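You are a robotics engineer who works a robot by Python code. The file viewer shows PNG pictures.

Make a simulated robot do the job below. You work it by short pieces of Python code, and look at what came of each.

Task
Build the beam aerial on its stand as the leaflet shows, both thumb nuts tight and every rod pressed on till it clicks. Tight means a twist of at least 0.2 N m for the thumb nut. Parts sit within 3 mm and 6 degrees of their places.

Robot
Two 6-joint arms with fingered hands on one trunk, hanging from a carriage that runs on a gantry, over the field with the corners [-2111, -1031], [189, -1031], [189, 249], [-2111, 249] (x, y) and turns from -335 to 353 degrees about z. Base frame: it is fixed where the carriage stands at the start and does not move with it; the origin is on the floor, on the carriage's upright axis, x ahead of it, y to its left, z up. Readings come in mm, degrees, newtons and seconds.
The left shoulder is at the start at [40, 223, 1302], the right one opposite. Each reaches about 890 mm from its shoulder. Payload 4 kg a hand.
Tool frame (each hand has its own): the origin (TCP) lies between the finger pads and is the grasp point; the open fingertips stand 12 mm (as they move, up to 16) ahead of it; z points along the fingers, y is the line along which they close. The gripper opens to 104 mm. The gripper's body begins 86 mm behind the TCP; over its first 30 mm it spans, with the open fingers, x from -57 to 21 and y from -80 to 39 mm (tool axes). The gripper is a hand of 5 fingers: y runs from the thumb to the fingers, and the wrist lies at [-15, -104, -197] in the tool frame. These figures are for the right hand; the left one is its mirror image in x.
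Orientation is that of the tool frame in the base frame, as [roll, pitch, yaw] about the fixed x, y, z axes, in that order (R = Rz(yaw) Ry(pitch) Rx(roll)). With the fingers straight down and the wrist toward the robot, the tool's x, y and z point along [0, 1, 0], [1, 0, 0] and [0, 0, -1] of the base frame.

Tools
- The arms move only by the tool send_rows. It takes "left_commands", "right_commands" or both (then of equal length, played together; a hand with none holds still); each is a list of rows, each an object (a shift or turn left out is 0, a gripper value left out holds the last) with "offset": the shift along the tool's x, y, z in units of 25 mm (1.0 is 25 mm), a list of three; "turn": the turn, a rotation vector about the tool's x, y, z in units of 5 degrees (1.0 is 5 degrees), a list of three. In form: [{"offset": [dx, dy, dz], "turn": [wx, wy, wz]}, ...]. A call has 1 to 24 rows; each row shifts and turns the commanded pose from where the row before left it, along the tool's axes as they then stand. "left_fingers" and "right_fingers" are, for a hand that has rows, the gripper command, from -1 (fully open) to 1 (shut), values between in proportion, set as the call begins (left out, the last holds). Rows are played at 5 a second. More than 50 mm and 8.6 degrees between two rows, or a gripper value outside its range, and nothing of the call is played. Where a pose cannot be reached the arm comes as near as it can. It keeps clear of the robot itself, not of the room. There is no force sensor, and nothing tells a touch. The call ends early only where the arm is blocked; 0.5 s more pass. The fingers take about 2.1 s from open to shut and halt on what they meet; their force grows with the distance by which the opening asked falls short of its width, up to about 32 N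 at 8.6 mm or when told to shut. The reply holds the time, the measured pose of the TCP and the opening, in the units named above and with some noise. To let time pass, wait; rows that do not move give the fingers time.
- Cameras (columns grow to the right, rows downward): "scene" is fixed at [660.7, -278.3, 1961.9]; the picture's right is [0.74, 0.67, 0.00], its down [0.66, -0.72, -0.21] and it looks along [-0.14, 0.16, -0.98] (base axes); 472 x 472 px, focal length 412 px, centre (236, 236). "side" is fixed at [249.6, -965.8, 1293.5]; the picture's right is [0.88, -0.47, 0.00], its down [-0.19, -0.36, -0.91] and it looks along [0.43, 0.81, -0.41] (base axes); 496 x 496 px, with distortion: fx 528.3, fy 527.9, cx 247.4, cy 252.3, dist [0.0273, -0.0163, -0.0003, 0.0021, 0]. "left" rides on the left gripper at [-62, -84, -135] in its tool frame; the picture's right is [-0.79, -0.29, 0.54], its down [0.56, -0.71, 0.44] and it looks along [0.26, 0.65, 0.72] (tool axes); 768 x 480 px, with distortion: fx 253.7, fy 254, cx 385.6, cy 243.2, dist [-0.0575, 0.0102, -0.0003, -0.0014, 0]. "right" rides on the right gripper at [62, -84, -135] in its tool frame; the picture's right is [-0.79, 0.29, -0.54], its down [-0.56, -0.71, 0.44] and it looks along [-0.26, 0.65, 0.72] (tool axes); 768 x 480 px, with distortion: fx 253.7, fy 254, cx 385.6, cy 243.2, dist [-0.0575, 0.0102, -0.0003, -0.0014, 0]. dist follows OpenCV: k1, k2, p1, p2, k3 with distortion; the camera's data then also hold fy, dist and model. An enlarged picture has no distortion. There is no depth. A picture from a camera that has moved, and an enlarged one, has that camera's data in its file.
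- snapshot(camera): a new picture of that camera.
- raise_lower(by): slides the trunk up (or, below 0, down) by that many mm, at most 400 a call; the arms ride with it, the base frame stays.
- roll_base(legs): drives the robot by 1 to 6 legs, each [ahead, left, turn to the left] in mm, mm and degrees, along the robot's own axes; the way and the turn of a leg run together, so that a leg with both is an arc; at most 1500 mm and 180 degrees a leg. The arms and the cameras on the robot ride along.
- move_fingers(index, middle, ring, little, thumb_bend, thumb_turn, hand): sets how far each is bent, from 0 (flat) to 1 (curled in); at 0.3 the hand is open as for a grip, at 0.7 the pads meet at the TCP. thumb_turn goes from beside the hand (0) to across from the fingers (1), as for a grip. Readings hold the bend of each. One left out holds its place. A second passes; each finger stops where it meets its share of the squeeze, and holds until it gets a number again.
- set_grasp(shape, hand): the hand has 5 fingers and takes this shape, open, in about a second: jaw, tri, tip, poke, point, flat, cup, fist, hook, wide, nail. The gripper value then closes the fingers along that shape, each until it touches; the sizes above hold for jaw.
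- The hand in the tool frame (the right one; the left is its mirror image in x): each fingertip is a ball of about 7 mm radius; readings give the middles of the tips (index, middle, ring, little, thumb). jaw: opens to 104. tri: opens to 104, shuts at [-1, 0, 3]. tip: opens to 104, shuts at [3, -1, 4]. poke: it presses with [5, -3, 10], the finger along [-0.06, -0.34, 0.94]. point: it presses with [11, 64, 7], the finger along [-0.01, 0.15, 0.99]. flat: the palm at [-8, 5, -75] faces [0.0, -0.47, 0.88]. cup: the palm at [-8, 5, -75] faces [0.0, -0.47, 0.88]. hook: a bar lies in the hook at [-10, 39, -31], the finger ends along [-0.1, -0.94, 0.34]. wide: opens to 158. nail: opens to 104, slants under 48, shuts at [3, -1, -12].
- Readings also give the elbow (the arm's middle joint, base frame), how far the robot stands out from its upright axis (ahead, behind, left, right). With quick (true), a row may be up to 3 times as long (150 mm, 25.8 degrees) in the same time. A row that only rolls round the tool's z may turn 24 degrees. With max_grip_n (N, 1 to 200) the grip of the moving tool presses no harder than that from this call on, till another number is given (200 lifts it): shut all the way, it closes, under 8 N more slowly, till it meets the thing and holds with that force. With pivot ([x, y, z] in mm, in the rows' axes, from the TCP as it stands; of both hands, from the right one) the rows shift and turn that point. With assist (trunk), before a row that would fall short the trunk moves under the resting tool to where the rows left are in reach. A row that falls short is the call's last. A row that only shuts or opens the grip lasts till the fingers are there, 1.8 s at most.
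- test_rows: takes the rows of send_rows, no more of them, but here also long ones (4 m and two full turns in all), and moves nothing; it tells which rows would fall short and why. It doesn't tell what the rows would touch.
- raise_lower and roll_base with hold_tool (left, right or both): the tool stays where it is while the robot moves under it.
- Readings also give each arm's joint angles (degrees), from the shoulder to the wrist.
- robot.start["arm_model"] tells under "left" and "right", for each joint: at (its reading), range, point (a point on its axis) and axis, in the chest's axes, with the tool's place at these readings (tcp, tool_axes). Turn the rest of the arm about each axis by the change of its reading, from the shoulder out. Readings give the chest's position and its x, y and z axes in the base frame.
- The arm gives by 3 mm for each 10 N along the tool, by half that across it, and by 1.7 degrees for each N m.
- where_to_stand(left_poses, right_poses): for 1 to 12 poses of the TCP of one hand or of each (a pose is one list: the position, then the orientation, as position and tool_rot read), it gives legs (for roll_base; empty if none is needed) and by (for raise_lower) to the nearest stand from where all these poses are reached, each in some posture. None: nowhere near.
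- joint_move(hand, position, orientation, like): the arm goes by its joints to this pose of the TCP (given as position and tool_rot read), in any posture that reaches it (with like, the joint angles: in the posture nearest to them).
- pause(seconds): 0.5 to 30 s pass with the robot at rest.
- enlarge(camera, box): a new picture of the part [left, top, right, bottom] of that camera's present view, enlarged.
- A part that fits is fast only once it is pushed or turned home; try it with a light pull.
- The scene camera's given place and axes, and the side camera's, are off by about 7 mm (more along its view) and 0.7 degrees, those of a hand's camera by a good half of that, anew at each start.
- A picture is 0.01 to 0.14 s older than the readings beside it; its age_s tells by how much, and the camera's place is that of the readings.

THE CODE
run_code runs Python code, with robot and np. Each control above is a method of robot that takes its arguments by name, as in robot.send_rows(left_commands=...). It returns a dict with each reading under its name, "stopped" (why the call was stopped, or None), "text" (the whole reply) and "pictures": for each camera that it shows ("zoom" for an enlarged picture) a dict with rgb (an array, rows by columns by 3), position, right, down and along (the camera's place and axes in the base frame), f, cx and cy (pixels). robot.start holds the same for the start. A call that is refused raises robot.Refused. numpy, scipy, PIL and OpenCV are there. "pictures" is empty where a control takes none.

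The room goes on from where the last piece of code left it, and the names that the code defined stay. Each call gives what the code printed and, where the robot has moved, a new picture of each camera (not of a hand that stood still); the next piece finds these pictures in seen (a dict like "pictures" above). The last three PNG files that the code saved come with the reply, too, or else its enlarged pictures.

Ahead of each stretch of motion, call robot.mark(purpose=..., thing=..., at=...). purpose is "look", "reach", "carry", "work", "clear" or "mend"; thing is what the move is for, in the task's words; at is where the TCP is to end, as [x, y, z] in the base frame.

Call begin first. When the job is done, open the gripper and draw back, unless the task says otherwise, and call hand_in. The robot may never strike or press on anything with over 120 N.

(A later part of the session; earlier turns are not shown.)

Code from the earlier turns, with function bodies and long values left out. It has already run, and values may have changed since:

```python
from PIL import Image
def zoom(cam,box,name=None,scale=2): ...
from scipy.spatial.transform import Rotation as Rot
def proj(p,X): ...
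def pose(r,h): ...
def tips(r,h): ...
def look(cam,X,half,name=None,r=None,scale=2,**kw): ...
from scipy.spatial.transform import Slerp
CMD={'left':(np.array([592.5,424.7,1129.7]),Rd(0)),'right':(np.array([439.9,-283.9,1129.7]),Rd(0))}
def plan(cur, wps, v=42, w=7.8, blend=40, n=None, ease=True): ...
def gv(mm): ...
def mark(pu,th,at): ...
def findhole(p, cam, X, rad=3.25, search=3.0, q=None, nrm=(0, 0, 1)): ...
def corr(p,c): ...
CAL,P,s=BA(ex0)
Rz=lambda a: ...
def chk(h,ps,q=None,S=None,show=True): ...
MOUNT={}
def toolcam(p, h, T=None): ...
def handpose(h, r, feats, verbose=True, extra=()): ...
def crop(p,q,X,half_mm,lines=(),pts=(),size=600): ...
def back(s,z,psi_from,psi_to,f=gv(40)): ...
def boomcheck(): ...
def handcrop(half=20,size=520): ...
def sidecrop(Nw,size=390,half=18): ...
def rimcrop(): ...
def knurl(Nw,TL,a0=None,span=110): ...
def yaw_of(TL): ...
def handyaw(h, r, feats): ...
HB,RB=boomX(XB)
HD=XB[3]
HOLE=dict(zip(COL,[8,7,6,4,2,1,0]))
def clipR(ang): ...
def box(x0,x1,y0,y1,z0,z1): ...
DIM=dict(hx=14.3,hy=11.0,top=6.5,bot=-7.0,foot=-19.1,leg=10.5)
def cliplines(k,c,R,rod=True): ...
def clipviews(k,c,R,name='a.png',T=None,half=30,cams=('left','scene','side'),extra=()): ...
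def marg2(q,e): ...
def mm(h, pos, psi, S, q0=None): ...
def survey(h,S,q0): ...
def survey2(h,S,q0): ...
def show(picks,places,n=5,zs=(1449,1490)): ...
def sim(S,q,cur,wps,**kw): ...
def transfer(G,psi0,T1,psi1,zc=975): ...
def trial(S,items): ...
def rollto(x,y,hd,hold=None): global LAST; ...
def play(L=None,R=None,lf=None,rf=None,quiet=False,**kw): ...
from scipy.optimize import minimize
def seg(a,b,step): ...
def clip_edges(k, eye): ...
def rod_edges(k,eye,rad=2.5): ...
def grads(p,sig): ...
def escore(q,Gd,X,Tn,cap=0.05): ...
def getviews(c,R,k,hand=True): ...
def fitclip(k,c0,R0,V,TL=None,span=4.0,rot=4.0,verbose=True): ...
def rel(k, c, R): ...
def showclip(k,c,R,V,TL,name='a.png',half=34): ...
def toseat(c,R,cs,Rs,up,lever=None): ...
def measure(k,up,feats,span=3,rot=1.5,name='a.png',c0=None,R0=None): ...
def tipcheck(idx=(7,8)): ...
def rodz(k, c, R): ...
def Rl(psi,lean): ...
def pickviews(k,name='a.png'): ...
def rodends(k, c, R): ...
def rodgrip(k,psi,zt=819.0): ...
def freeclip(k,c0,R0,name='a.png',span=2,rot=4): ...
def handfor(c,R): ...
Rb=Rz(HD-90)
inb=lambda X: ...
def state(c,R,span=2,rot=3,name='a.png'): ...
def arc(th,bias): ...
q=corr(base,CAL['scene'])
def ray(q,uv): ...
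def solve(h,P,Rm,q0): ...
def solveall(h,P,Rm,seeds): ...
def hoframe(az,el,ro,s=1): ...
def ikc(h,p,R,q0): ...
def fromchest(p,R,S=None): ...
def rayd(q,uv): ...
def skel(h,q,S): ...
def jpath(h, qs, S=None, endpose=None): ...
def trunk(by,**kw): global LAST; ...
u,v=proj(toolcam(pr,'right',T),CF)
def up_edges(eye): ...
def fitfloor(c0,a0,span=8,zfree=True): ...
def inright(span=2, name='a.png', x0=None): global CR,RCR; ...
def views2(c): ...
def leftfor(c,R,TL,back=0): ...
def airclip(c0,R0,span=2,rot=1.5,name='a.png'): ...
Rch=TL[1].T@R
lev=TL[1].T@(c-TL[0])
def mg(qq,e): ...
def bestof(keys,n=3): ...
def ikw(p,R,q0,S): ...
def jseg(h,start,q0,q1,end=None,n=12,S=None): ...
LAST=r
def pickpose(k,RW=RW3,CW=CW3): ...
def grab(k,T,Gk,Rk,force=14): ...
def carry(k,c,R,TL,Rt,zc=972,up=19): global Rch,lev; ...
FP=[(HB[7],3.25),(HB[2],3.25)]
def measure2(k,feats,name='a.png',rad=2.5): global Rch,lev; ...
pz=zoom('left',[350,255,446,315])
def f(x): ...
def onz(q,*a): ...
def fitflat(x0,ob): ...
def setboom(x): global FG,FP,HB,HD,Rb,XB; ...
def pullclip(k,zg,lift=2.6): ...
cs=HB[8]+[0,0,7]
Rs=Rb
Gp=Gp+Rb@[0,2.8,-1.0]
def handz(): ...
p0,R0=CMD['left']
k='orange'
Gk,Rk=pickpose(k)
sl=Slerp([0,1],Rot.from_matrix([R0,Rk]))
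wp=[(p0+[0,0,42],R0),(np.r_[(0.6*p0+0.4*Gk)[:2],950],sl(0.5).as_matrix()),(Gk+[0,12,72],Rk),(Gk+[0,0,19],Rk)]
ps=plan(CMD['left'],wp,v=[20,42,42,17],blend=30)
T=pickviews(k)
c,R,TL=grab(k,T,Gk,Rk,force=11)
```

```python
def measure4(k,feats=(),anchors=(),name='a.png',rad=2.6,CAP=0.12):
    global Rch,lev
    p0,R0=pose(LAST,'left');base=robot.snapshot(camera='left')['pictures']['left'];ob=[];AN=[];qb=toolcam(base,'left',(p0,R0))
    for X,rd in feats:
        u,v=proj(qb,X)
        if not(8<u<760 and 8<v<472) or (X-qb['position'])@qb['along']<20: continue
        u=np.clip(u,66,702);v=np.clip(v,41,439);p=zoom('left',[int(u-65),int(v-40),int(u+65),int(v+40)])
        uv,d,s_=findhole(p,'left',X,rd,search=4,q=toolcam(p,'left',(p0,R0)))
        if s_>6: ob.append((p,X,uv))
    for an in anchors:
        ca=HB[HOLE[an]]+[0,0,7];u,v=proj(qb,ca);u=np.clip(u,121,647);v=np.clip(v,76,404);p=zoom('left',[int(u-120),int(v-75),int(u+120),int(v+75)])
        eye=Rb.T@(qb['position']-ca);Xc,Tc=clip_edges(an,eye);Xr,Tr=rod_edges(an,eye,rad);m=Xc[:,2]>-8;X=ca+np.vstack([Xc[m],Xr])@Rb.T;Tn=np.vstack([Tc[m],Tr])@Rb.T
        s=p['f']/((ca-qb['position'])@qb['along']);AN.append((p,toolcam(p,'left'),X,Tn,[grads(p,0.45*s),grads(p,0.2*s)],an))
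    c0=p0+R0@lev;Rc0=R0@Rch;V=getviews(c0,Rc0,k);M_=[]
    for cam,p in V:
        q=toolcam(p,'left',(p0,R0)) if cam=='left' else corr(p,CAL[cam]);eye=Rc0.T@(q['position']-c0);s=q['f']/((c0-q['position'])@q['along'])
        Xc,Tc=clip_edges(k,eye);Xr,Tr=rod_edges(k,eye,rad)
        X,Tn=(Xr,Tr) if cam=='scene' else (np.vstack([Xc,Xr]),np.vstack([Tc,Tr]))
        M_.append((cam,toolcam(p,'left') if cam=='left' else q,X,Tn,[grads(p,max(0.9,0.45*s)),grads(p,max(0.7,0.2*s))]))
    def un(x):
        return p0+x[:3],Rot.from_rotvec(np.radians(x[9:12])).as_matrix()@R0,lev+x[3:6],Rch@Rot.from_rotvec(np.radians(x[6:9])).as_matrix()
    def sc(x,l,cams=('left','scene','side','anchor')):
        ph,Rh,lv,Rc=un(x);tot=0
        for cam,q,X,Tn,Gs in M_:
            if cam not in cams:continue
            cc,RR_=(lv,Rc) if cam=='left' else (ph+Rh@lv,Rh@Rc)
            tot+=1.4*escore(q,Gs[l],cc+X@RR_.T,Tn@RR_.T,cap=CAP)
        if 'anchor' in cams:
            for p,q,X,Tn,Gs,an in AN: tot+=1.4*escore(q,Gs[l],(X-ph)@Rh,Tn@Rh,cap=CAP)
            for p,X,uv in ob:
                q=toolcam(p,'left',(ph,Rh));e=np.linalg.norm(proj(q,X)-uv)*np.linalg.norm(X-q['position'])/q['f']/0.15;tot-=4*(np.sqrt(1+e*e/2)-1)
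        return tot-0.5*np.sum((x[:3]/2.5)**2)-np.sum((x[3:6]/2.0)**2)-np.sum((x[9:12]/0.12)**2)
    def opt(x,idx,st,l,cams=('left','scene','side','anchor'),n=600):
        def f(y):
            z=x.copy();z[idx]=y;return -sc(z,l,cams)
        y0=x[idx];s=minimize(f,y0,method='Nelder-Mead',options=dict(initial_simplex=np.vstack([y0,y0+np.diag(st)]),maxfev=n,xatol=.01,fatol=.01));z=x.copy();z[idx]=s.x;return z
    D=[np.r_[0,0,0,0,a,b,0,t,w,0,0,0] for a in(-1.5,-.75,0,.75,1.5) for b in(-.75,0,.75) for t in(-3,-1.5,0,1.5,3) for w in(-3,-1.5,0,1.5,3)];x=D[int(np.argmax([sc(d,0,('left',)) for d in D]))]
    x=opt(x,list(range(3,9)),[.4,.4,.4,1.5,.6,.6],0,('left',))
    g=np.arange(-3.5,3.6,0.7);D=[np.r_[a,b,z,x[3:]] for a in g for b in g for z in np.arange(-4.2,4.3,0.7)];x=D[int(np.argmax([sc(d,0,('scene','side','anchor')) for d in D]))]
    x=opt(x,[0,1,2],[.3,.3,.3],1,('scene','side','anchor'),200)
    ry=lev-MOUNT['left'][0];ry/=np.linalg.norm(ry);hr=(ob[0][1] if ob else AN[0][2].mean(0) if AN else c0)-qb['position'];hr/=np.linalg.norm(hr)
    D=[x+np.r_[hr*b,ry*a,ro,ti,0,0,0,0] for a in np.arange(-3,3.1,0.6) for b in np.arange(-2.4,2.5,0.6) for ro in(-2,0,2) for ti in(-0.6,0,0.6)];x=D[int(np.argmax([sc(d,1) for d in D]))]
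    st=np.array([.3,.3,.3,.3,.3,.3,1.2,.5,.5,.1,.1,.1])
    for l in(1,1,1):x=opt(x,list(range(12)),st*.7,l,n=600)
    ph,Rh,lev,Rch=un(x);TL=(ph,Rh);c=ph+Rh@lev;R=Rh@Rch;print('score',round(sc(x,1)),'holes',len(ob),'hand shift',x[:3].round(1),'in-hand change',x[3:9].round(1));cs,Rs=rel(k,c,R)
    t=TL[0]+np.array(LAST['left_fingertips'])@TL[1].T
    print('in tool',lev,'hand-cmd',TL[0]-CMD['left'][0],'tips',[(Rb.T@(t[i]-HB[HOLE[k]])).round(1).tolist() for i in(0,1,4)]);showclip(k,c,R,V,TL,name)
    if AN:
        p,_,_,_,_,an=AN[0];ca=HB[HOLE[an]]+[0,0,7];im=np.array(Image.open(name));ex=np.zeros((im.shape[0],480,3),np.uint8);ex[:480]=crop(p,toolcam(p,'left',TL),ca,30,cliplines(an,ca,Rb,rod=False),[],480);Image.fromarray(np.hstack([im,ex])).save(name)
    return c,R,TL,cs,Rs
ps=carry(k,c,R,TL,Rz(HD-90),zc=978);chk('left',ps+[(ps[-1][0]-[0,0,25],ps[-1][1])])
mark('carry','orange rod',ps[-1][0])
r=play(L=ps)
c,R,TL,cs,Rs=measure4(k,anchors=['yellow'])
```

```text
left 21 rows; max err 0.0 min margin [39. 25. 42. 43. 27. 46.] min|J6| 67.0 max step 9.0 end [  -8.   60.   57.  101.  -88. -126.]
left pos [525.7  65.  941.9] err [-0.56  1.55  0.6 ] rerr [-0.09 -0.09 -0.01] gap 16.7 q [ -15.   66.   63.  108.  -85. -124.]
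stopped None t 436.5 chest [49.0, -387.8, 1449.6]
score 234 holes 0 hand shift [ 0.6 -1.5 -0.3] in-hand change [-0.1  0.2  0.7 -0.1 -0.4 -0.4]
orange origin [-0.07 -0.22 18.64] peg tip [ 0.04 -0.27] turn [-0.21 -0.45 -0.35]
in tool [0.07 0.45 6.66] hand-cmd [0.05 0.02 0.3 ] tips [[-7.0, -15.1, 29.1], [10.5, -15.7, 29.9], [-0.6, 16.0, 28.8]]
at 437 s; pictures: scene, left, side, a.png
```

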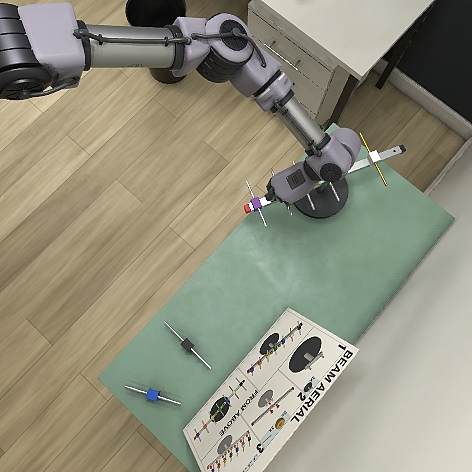

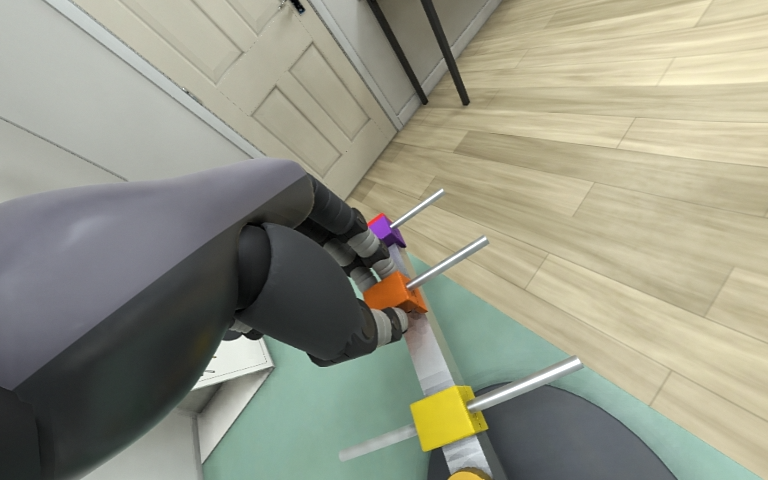

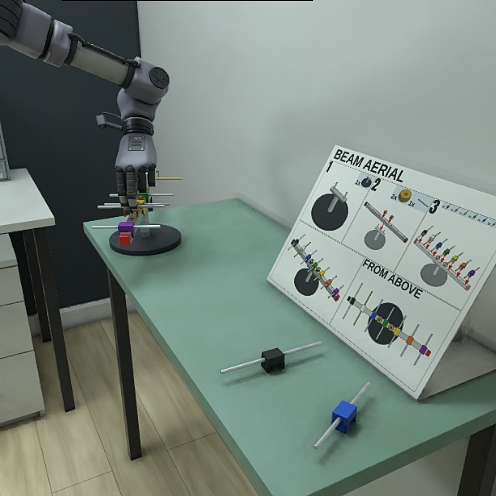

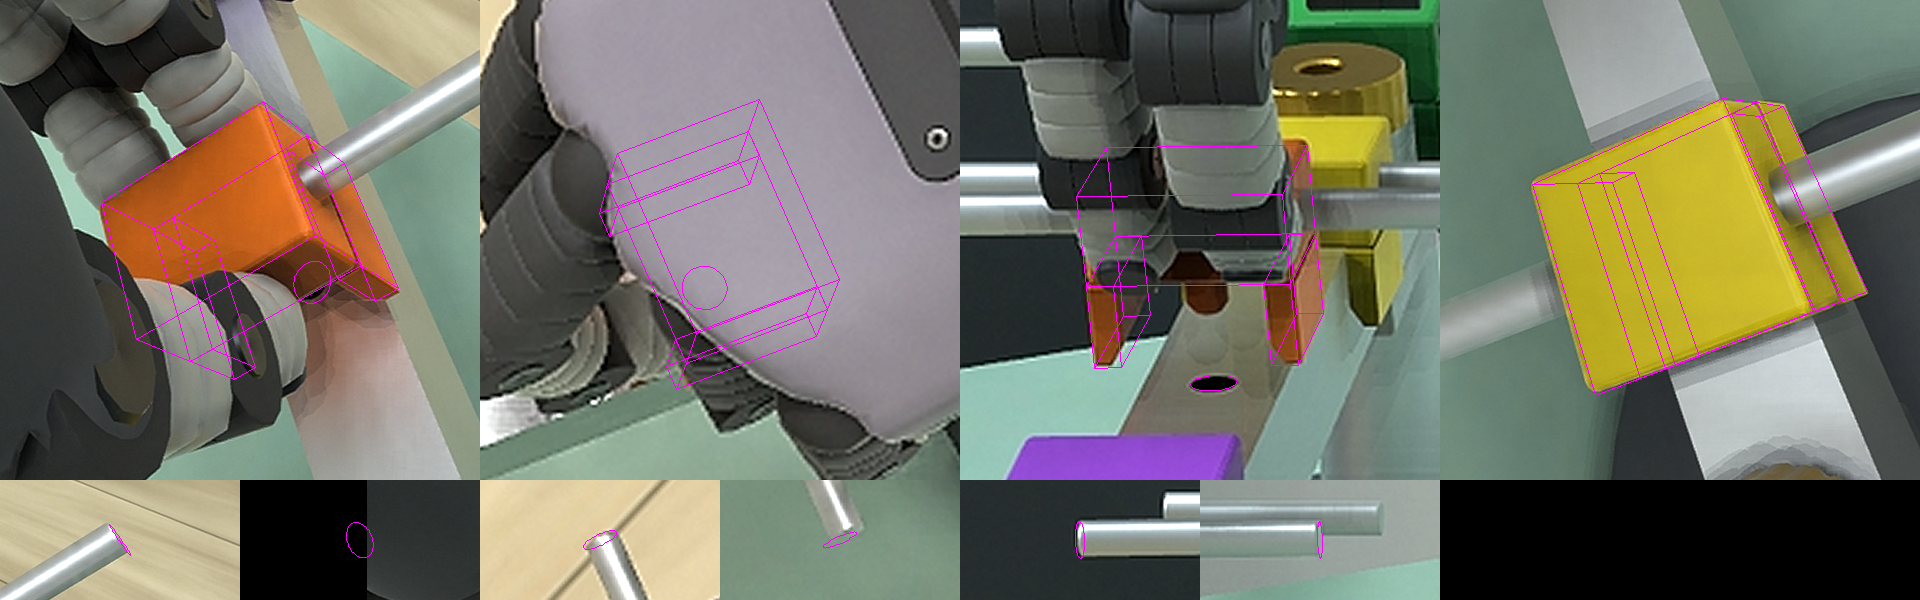

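```python
import inspect
mark('carry','orange rod',CMD['left'][0]-[0,0,16])
r=toseat(c,R,cs,Rs,10,lever=lev)
c,R,TL,cs,Rs=measure4(k,anchors=['yellow'])
```

```text
score 304 holes 0 hand shift [ 0.6 -1.5 -0.2] in-hand change [ 0.   0.   0.1  0.2  0.  -0. ]
orange origin [-0.07 -0.25 18.65] peg tip [ 0.05 -0.26] turn [-0.05 -0.44 -0.37]
in tool [0.11 0.49 6.75] hand-cmd [0.02 0.05 0.4 ] tips [[-7.1, -15.0, 29.2], [10.5, -15.7, 30.0], [-0.7, 16.0, 28.9]]
at 437 s; pictures: a.png
```

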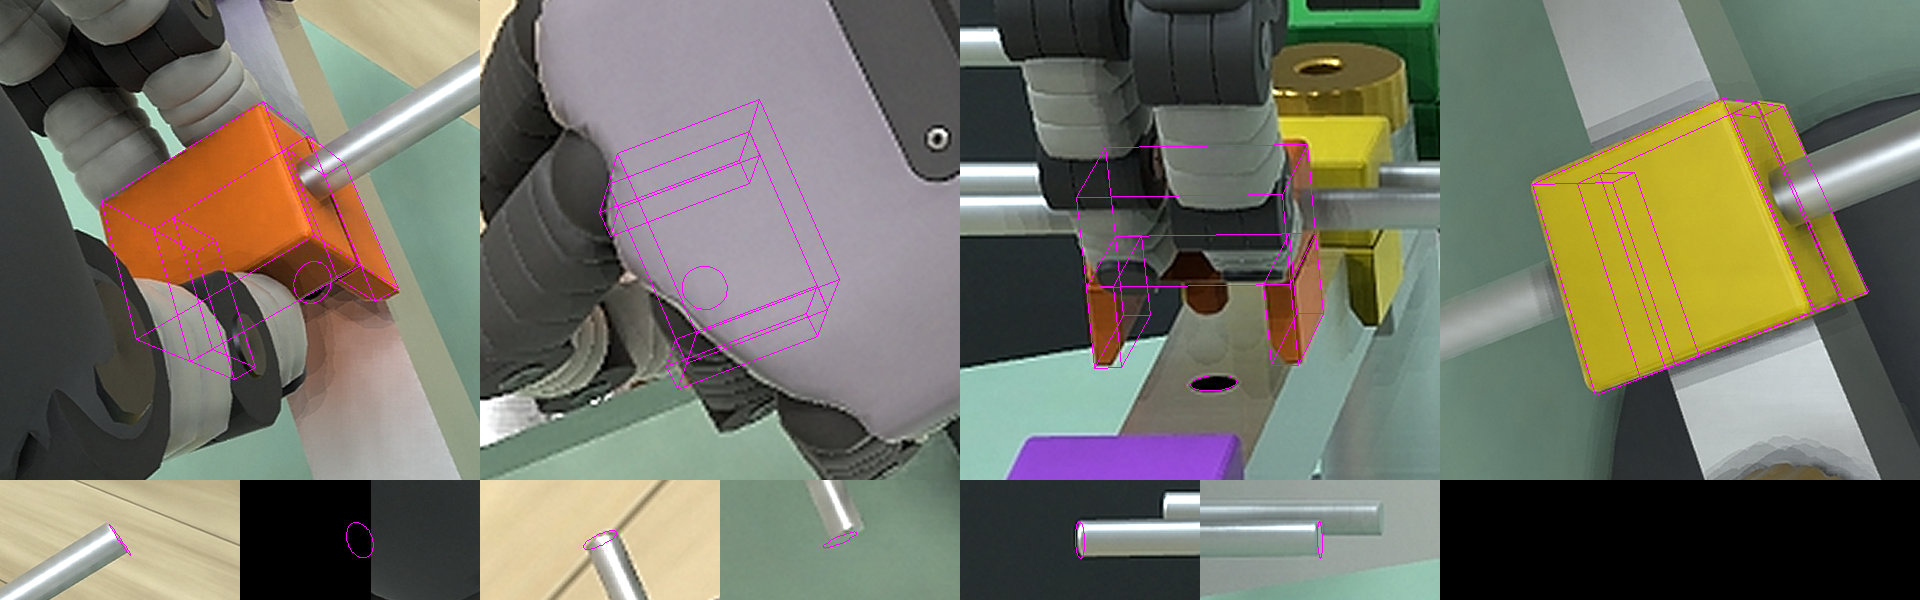

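```python
ps=[toseat(c,R,cs,Rs,u,lever=lev) for u in (16,13,10)]
mark('carry','orange rod',ps[-1][0])
r=play(L=ps,quiet=True)
c,R,TL,cs,Rs=measure4(k,anchors=['yellow'])
```

```text
score 258 holes 0 hand shift [-0.2 -1.7 -1.5] in-hand change [ 0.  -0.3 -0.8  2.6  0.1 -0.3]
orange origin [ 1.13 -0.43 10.56] peg tip [1.14 0.26] turn [ 2.63 -0.03 -0.12]
in tool [0.12 0.18 5.97] hand-cmd [ 0.68 -1.11  0.19] tips [[-5.7, -15.6, 20.4], [11.8, -16.1, 21.0], [0.4, 15.5, 20.1]]
at 437 s; pictures: scene, left, side, a.png
```

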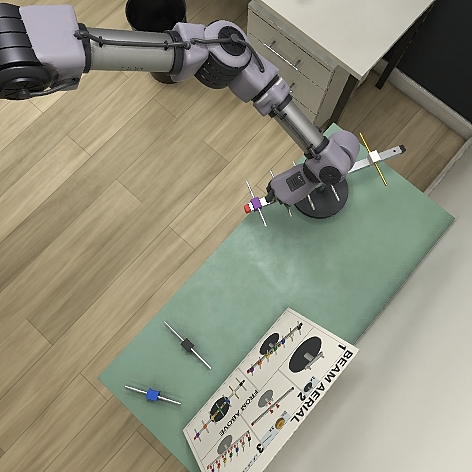

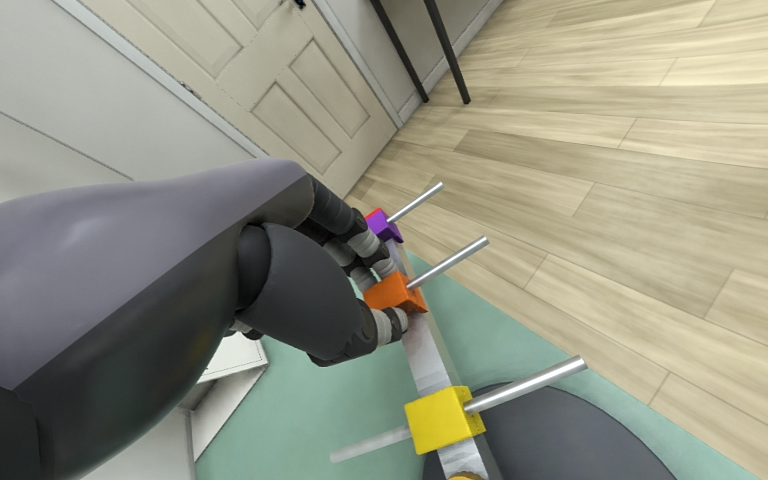

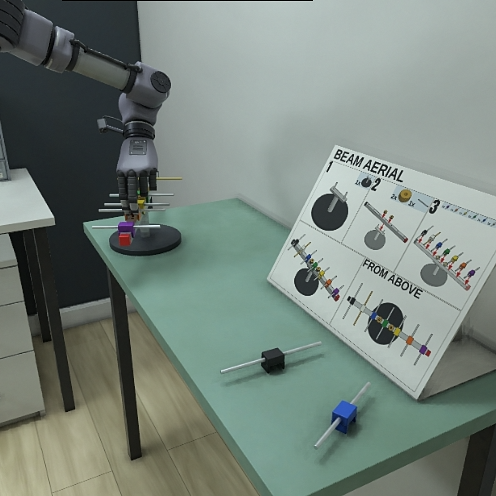

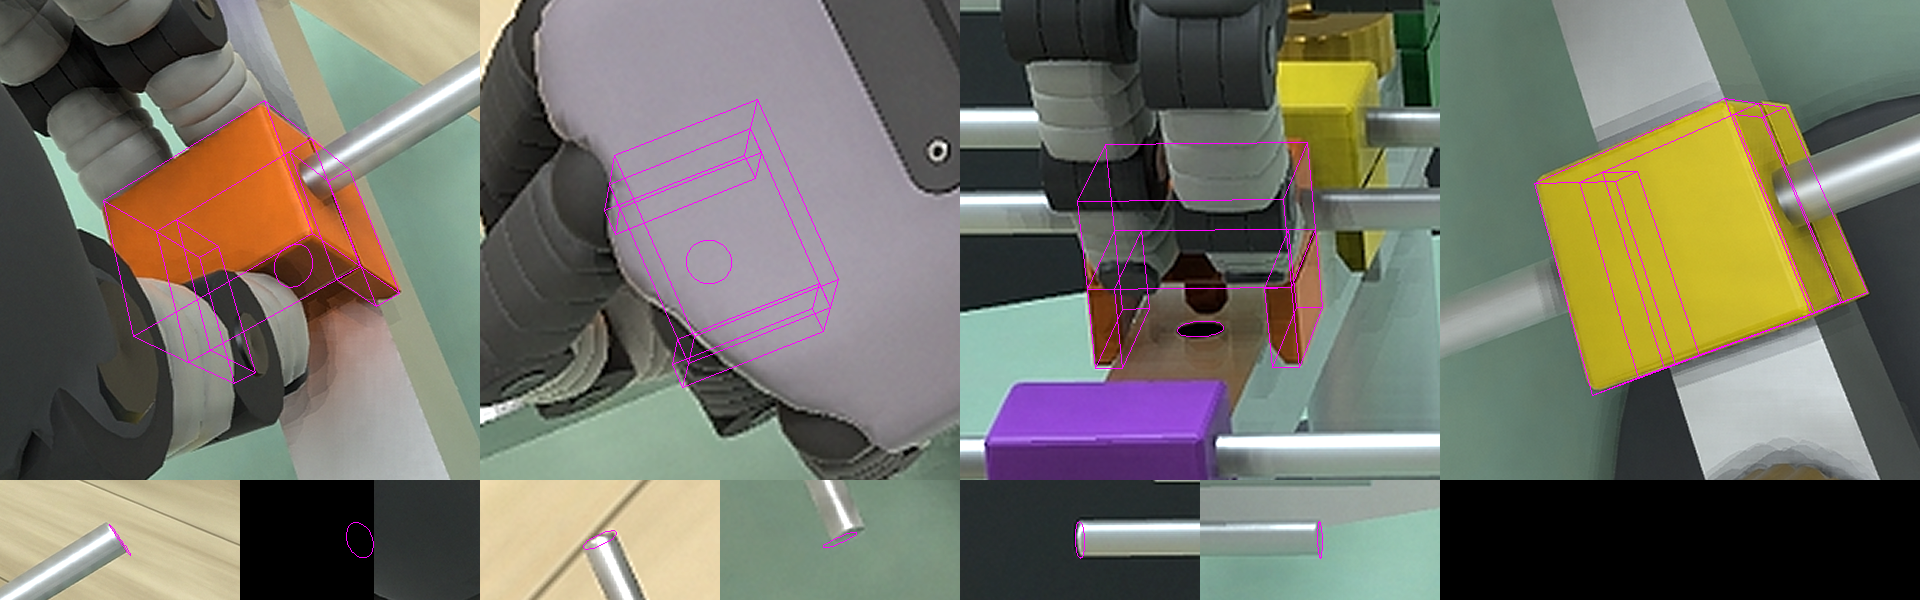

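```python
print(DIM)
c,R,TL,cs,Rs=measure4(k,anchors=['yellow'])
print(rodends(k,cs+[0,0,10],Rs))
p=look('side',HB[7]+[0,0,8],28,'b.png')
```

```text
{'hx': 14.3, 'hy': 10.9, 'top': 6.3, 'bot': -7.0, 'foot': -19.1, 'leg': 10.5}
score 300 holes 0 hand shift [-0.2 -1.7 -1.7] in-hand change [ 0.1 -0.2 -0.1 -4.9  0.1  0.1]
orange origin [ 1.28 -0.27 10.49] peg tip [ 1.27 -0.85] turn [-2.21  0.04  0.01]
in tool [0.22 0.01 5.86] hand-cmd [ 0.72 -1.16  0.  ] tips [[-5.7, -15.6, 20.2], [11.9, -16.1, 20.8], [0.5, 15.5, 19.9]]
z 0.30 tilt -0.50 ends 0.90 -0.30
at 437 s; pictures: a.png, b.png
```

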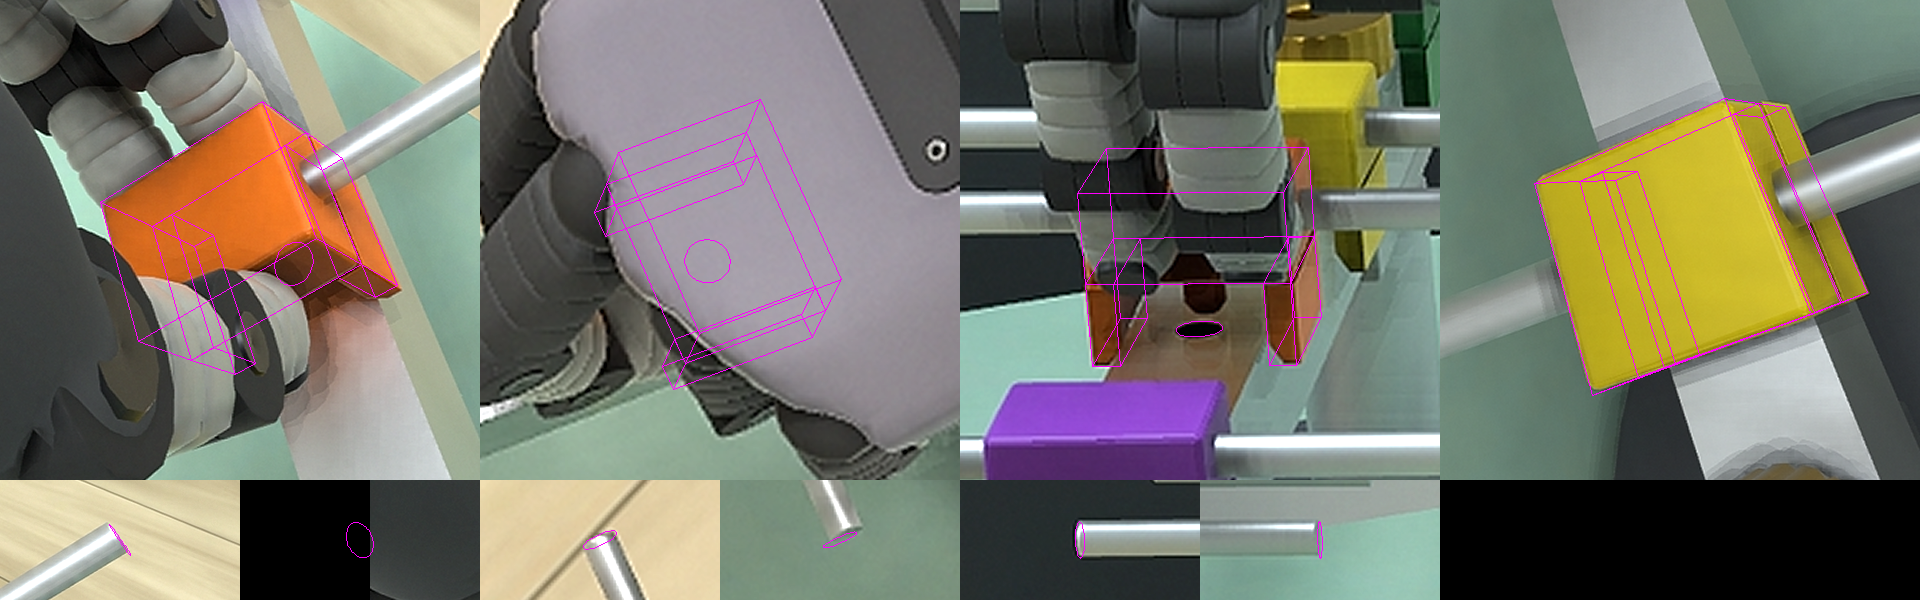

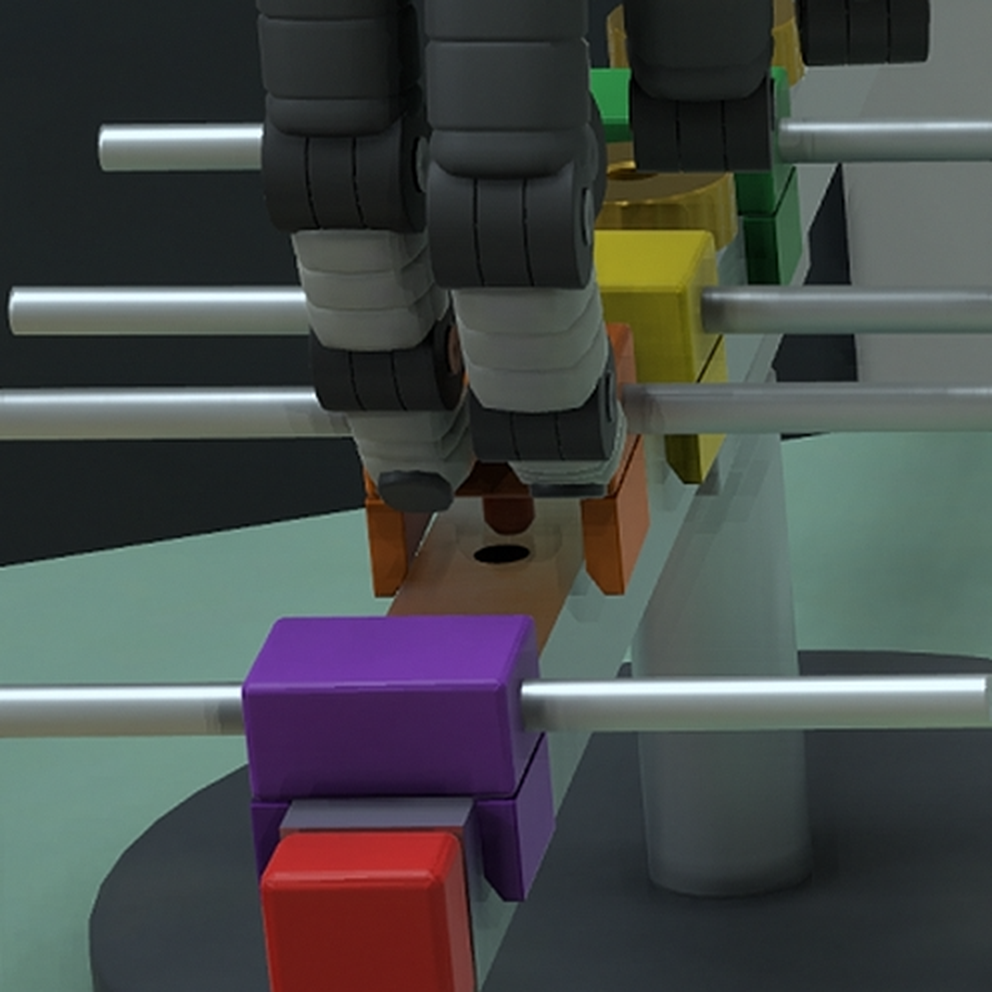

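```python
p,Rc=CMD['left']
sh=Rb@np.array([-0.9,0.25,0])
ps=[(p+sh+[0,0,-dz],Rc) for dz in (0.5,2.5,4.5,6.2,7.8)]
mark('carry','orange rod',ps[-1][0])
r=play(L=ps,quiet=True)
c,R,TL,cs,Rs=measure4(k,anchors=['yellow'])
print(rodends(k,cs,Rs))
```

```text
score 270 holes 0 hand shift [-1.6 -2.2 -1.3] in-hand change [-0.4 -0.2 -0.4  4.4 -0.6 -0.7]
orange origin [-0.54 -0.91  1.96] peg tip [-0.38 -0.34] turn [ 2.17 -0.59 -0.59]
in tool [-0.14 -0.2   5.47] hand-cmd [-0.26 -1.89 -1.12] tips [[-7.1, -16.5, 11.3], [10.4, -16.9, 11.9], [-0.9, 14.2, 11.2]]
z 2.10 tilt 0.50 ends 1.50 2.70
at 439 s; pictures: scene, left, side, a.png
```

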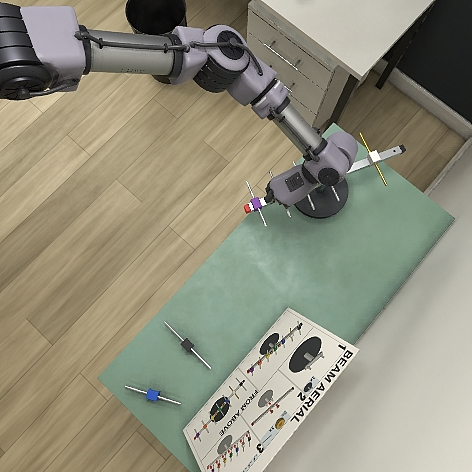

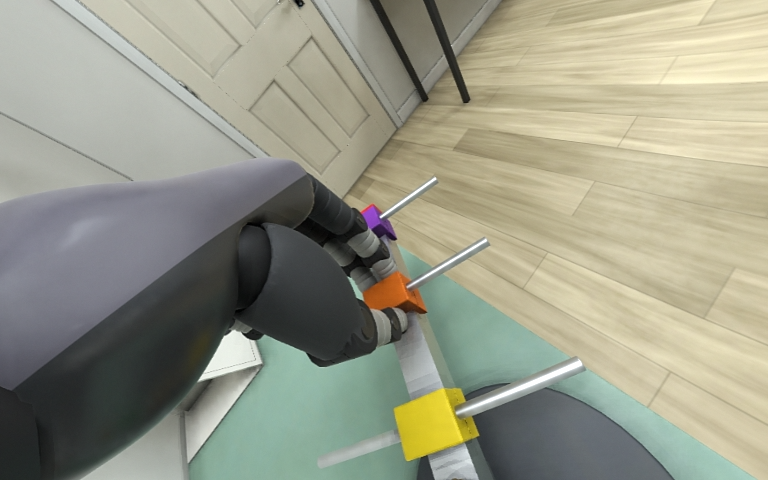

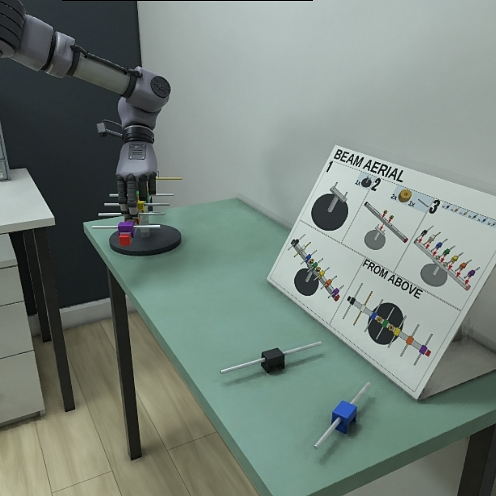

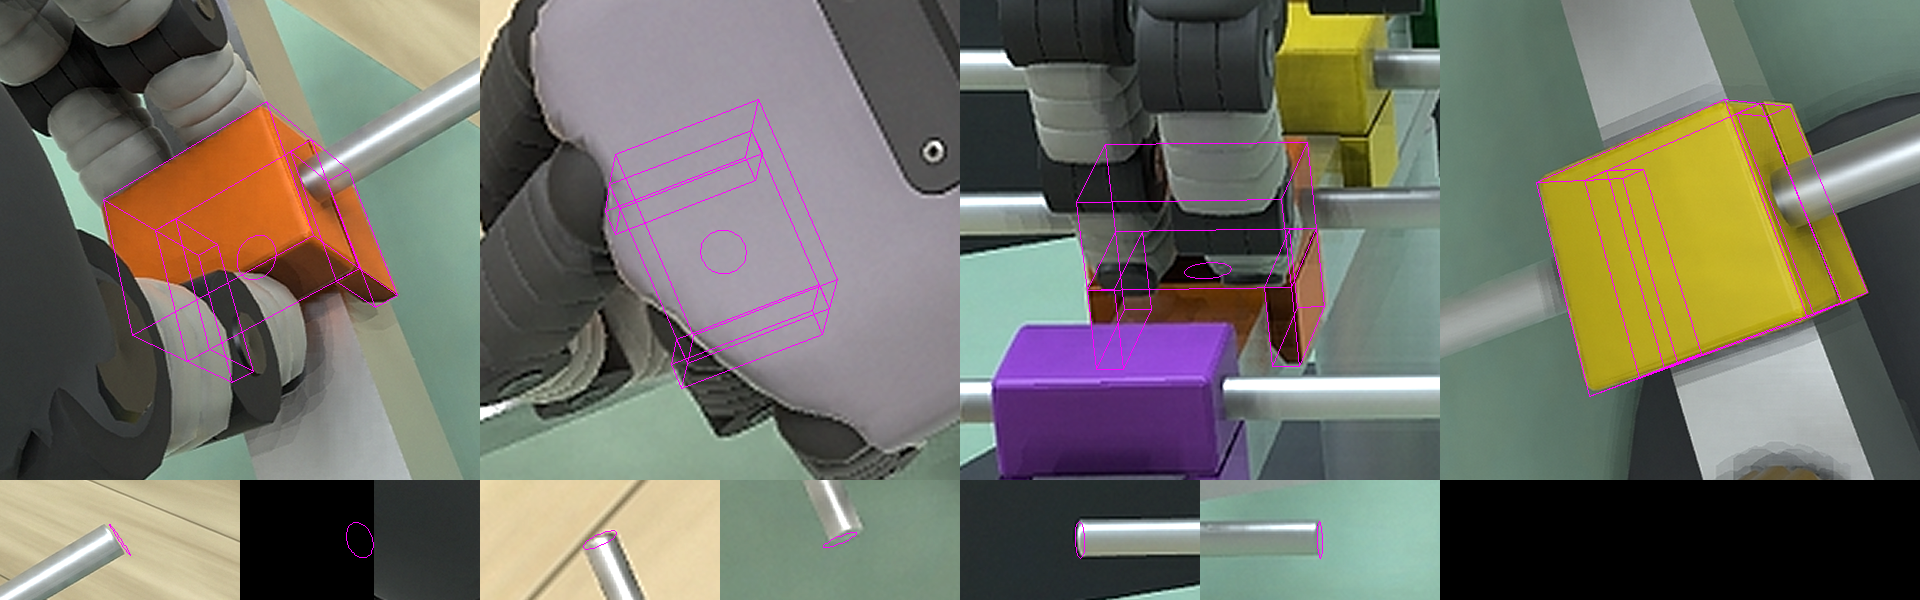

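```python
p,Rc=CMD['left'];print(p,Rc)
off=TL[0]-p
mark('clear','orange rod',[p[0],p[1],942])
r=play(L=[CMD['left']],lf=gv(29),max_grip_n=30,quiet=True)
print('released',rodends(k,cs,Rs))
# hand over the clip: clip centre at tool (1.5,0)
Pxy=cs-Rc@np.array([1.5,0,0])-np.r_[off[:2]*0.7,0]
print(Pxy,p)
def at(z,f=1.0): return (np.r_[(p*(1-f)+Pxy*f)[:2],z],Rc)
r=play(L=[at(931,0),at(938,0.3),at(942)],quiet=True)
print(LAST['left_position'] if 'left_position' in LAST else pose(LAST,'left')[0])
mark('work','orange rod',at(929.3)[0])
r=play(L=[at(z) for z in (942,942,940.5,937.5,934.5,931,929.5)],lf=gv(3),quiet=True)
print(pose(LAST,'left')[0],'pressed',rodends(k,cs,Rs))
_=look('side',cs,40,'b.png')
```

```text
[525.78  64.24 924.84] [[ 0.91 -0.42 -0.02]
 [-0.42 -0.91 -0.  ]
 [-0.02  0.01 -1.  ]]
released z 1.00 tilt -0.20 ends 1.24 0.76
[525.07  65.07 916.33] [525.78  64.24 924.84]
[524.9, 65.1, 943.1]
[525.3  65.9 936. ] pressed z -0.10 tilt 0.10 ends -0.22 0.02
at 444 s; pictures: scene, left, side, b.png
```

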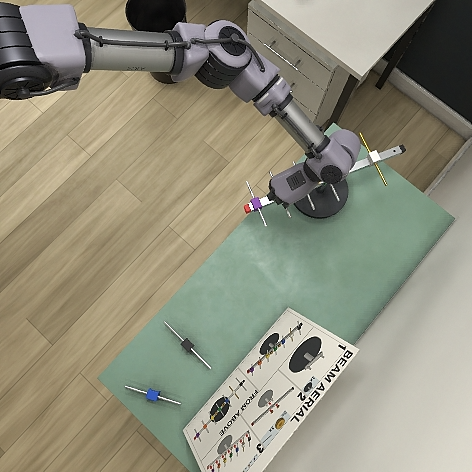

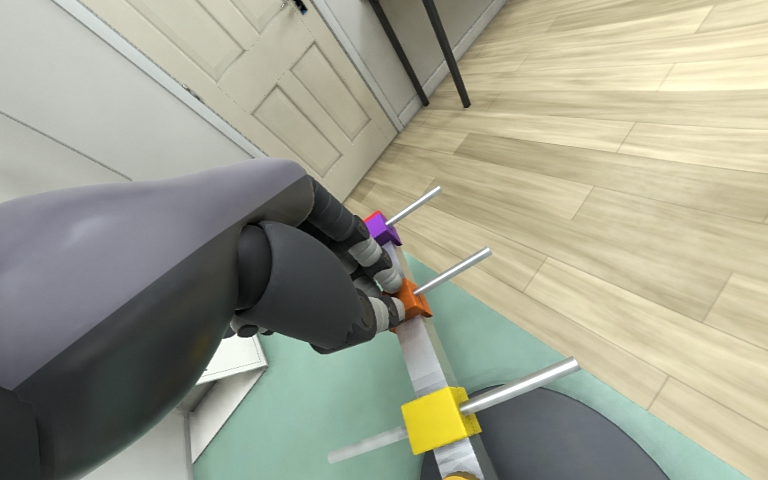

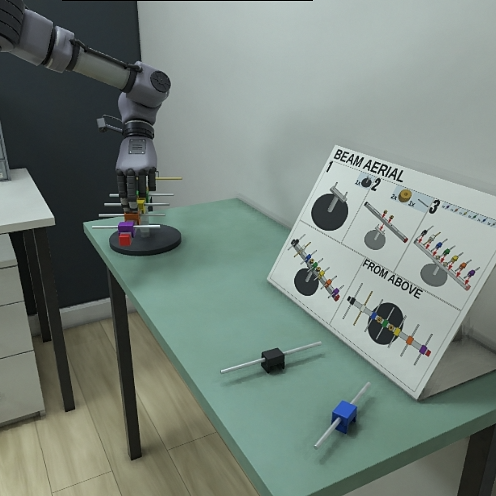

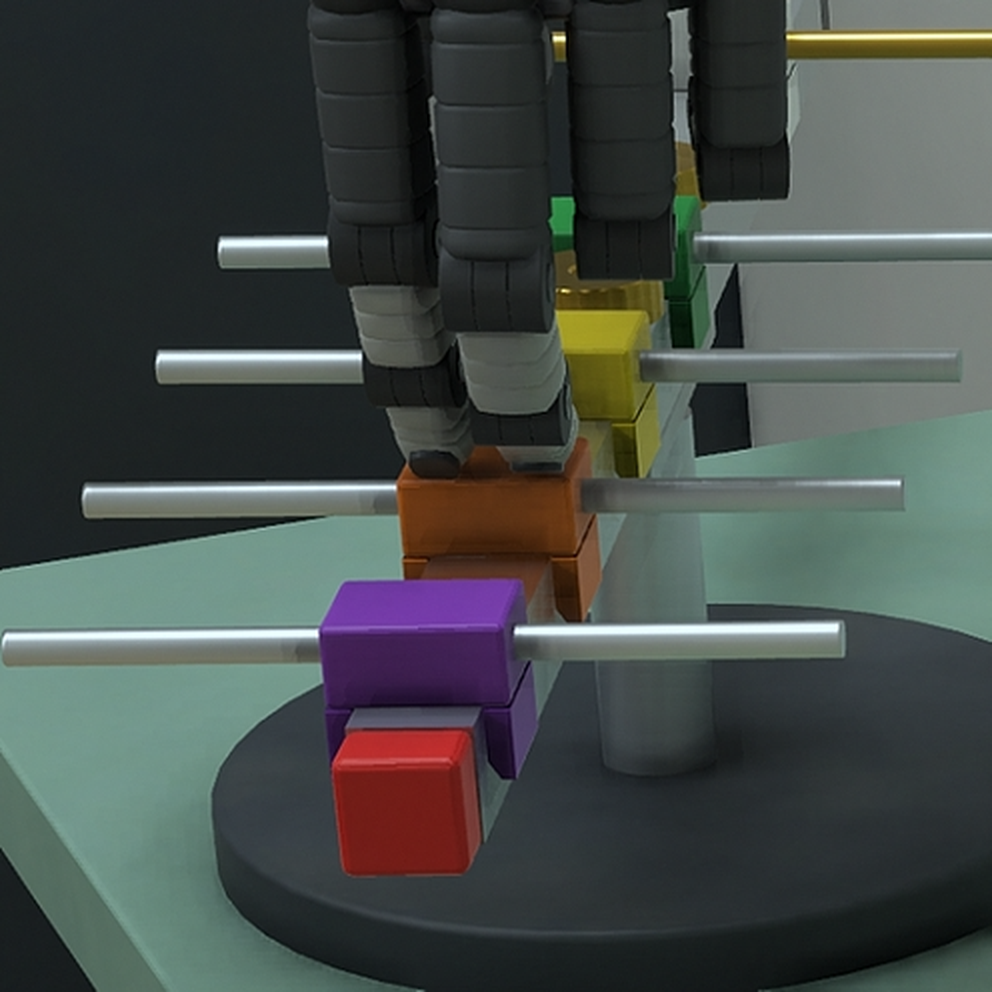

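```python
p,Rc=CMD['left'];ex=Rc[:,0].copy();ex[2]=0
P2=p+33*ex
mark('reach','orange rod',[P2[0],P2[1],919])
ps=[(np.r_[p[:2],936],Rc),(np.r_[p[:2],942],Rc)]+[(np.r_[(p+f*33*ex)[:2],z],Rc) for f,z in ((0.35,943),(0.75,942),(1,938),(1,931),(1,924),(1,919))]
r=play(L=ps,lf=gv(21),quiet=True)
T=pose(LAST,'left');t=T[0]+np.array(LAST['left_fingertips'])@T[1].T
print(T[0],[(Rb.T@(t[i]-cs)).round(1) for i in (0,1,4)],rodends(k,cs,Rs))
c,R=cs,Rs
p_=look('side',cs+20*ex,40,'b.png')
q=toolcam(robot.snapshot(camera='left')['pictures']['left'],'left');u,v=proj(q,cs+33*ex);pz=zoom('left',[int(u-100),int(v-62),int(u+100),int(v+62)]);Image.fromarray(pz['rgb']).save('a.png')
```

```text
[555.   50.2 920. ] [array([ 25. , -16.9,  -0.5]), array([ 41.5, -15.7,  -0.3]), array([30.9, 19.1,  1.2])] z -0.10 tilt 0.00 ends -0.10 -0.10
Traceback (most recent call last):
  File "code187", line 10, in <module>
    q=toolcam(robot.snapshot(camera='left')['pictures']['left'],'left');u,v=proj(q,cs+33*ex);pz=zoom('left',[int(u-100),int(v-62),int(u+100),int(v+62)]);Image.fromarray(pz['rgb']).save('a.png')
                                                                                                ~~~~^^^^^^^^^^^^^^^^^^^^^^^^^^^^^^^^^^^^^^^^^^^^^^^^^^^^
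  File "code2", line 3, in zoom
    z=robot.enlarge(camera=cam,box=box)
Refused: 483 is not a number from 0 to 480
at 446 s; pictures: scene, left, side, b.png
```

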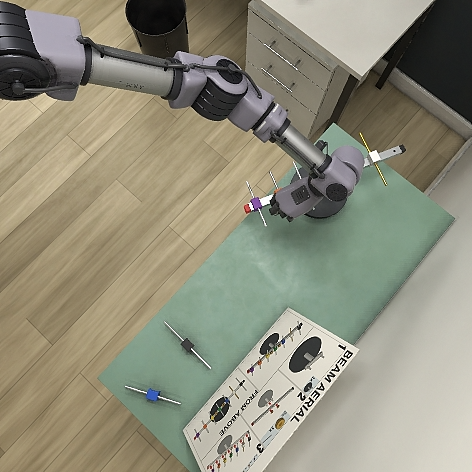

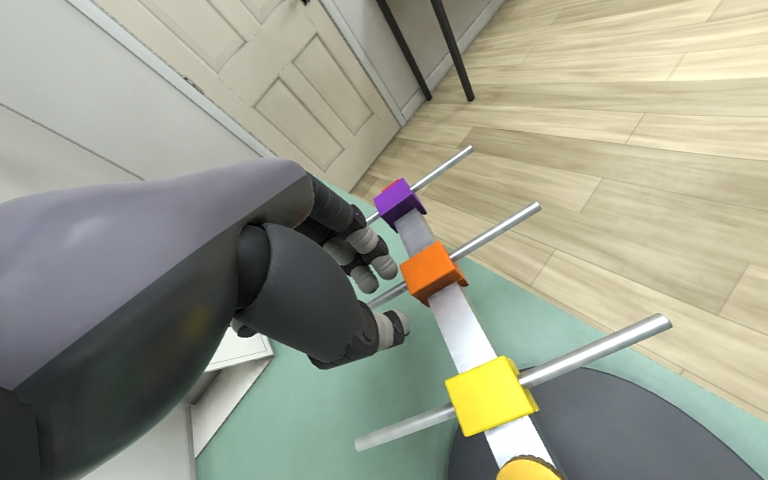

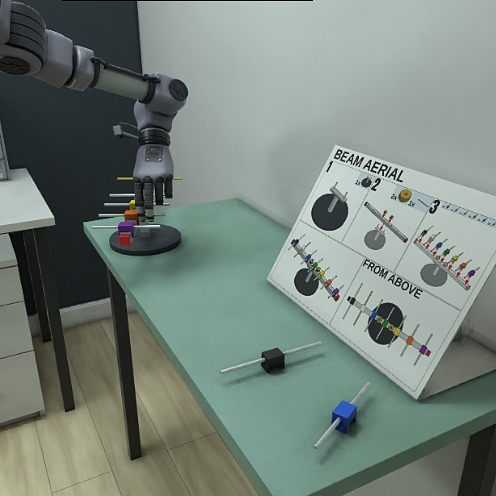

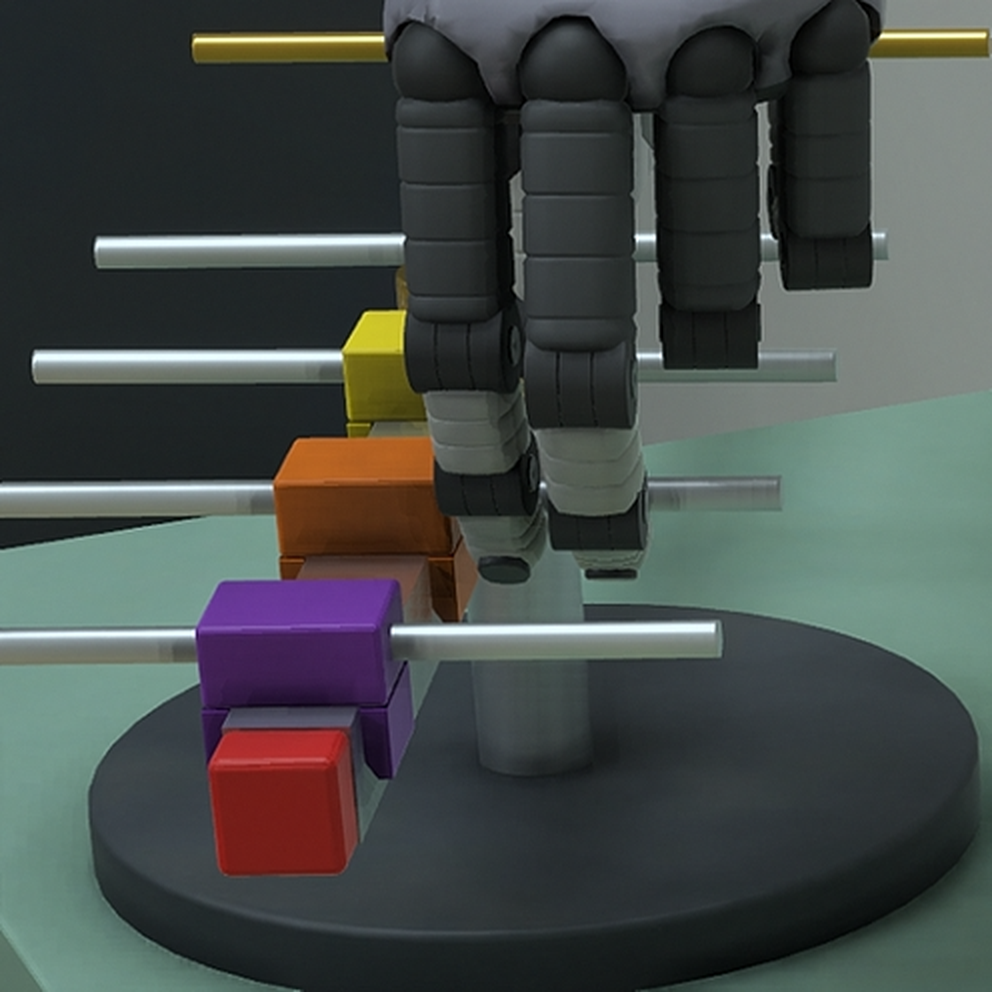

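```python
p,Rc=CMD['left']
mark('work','orange rod',p+[0,0,2.1])
r=play(L=[CMD['left']]*5,lf=1,max_grip_n=7.5,quiet=True)
def avgz(n=8):
    return np.mean([robot.snapshot(camera='left')['pictures']['left']['position'] for _ in range(n)],0)
z0=avgz();print('closed',LAST.get('left_opening'),rodends(k,cs,Rs))
r=play(L=[(p+[0,0,d],Rc) for d in (0.7,1.4,2.1)],quiet=True)
z1=avgz();print('hand rose',z1-z0,rodends(k,cs,Rs),rodends(k,cs,Rs))
_=look('side',cs+20*ex,40,'b.png')
```

```text
closed None z 0.00 tilt 0.20 ends -0.24 0.24
hand rose [0.1 0.1 0.7] z 0.00 tilt 0.20 ends -0.24 0.24 z -0.10 tilt 0.10 ends -0.22 0.02
at 449 s; pictures: scene, left, side, b.png
```

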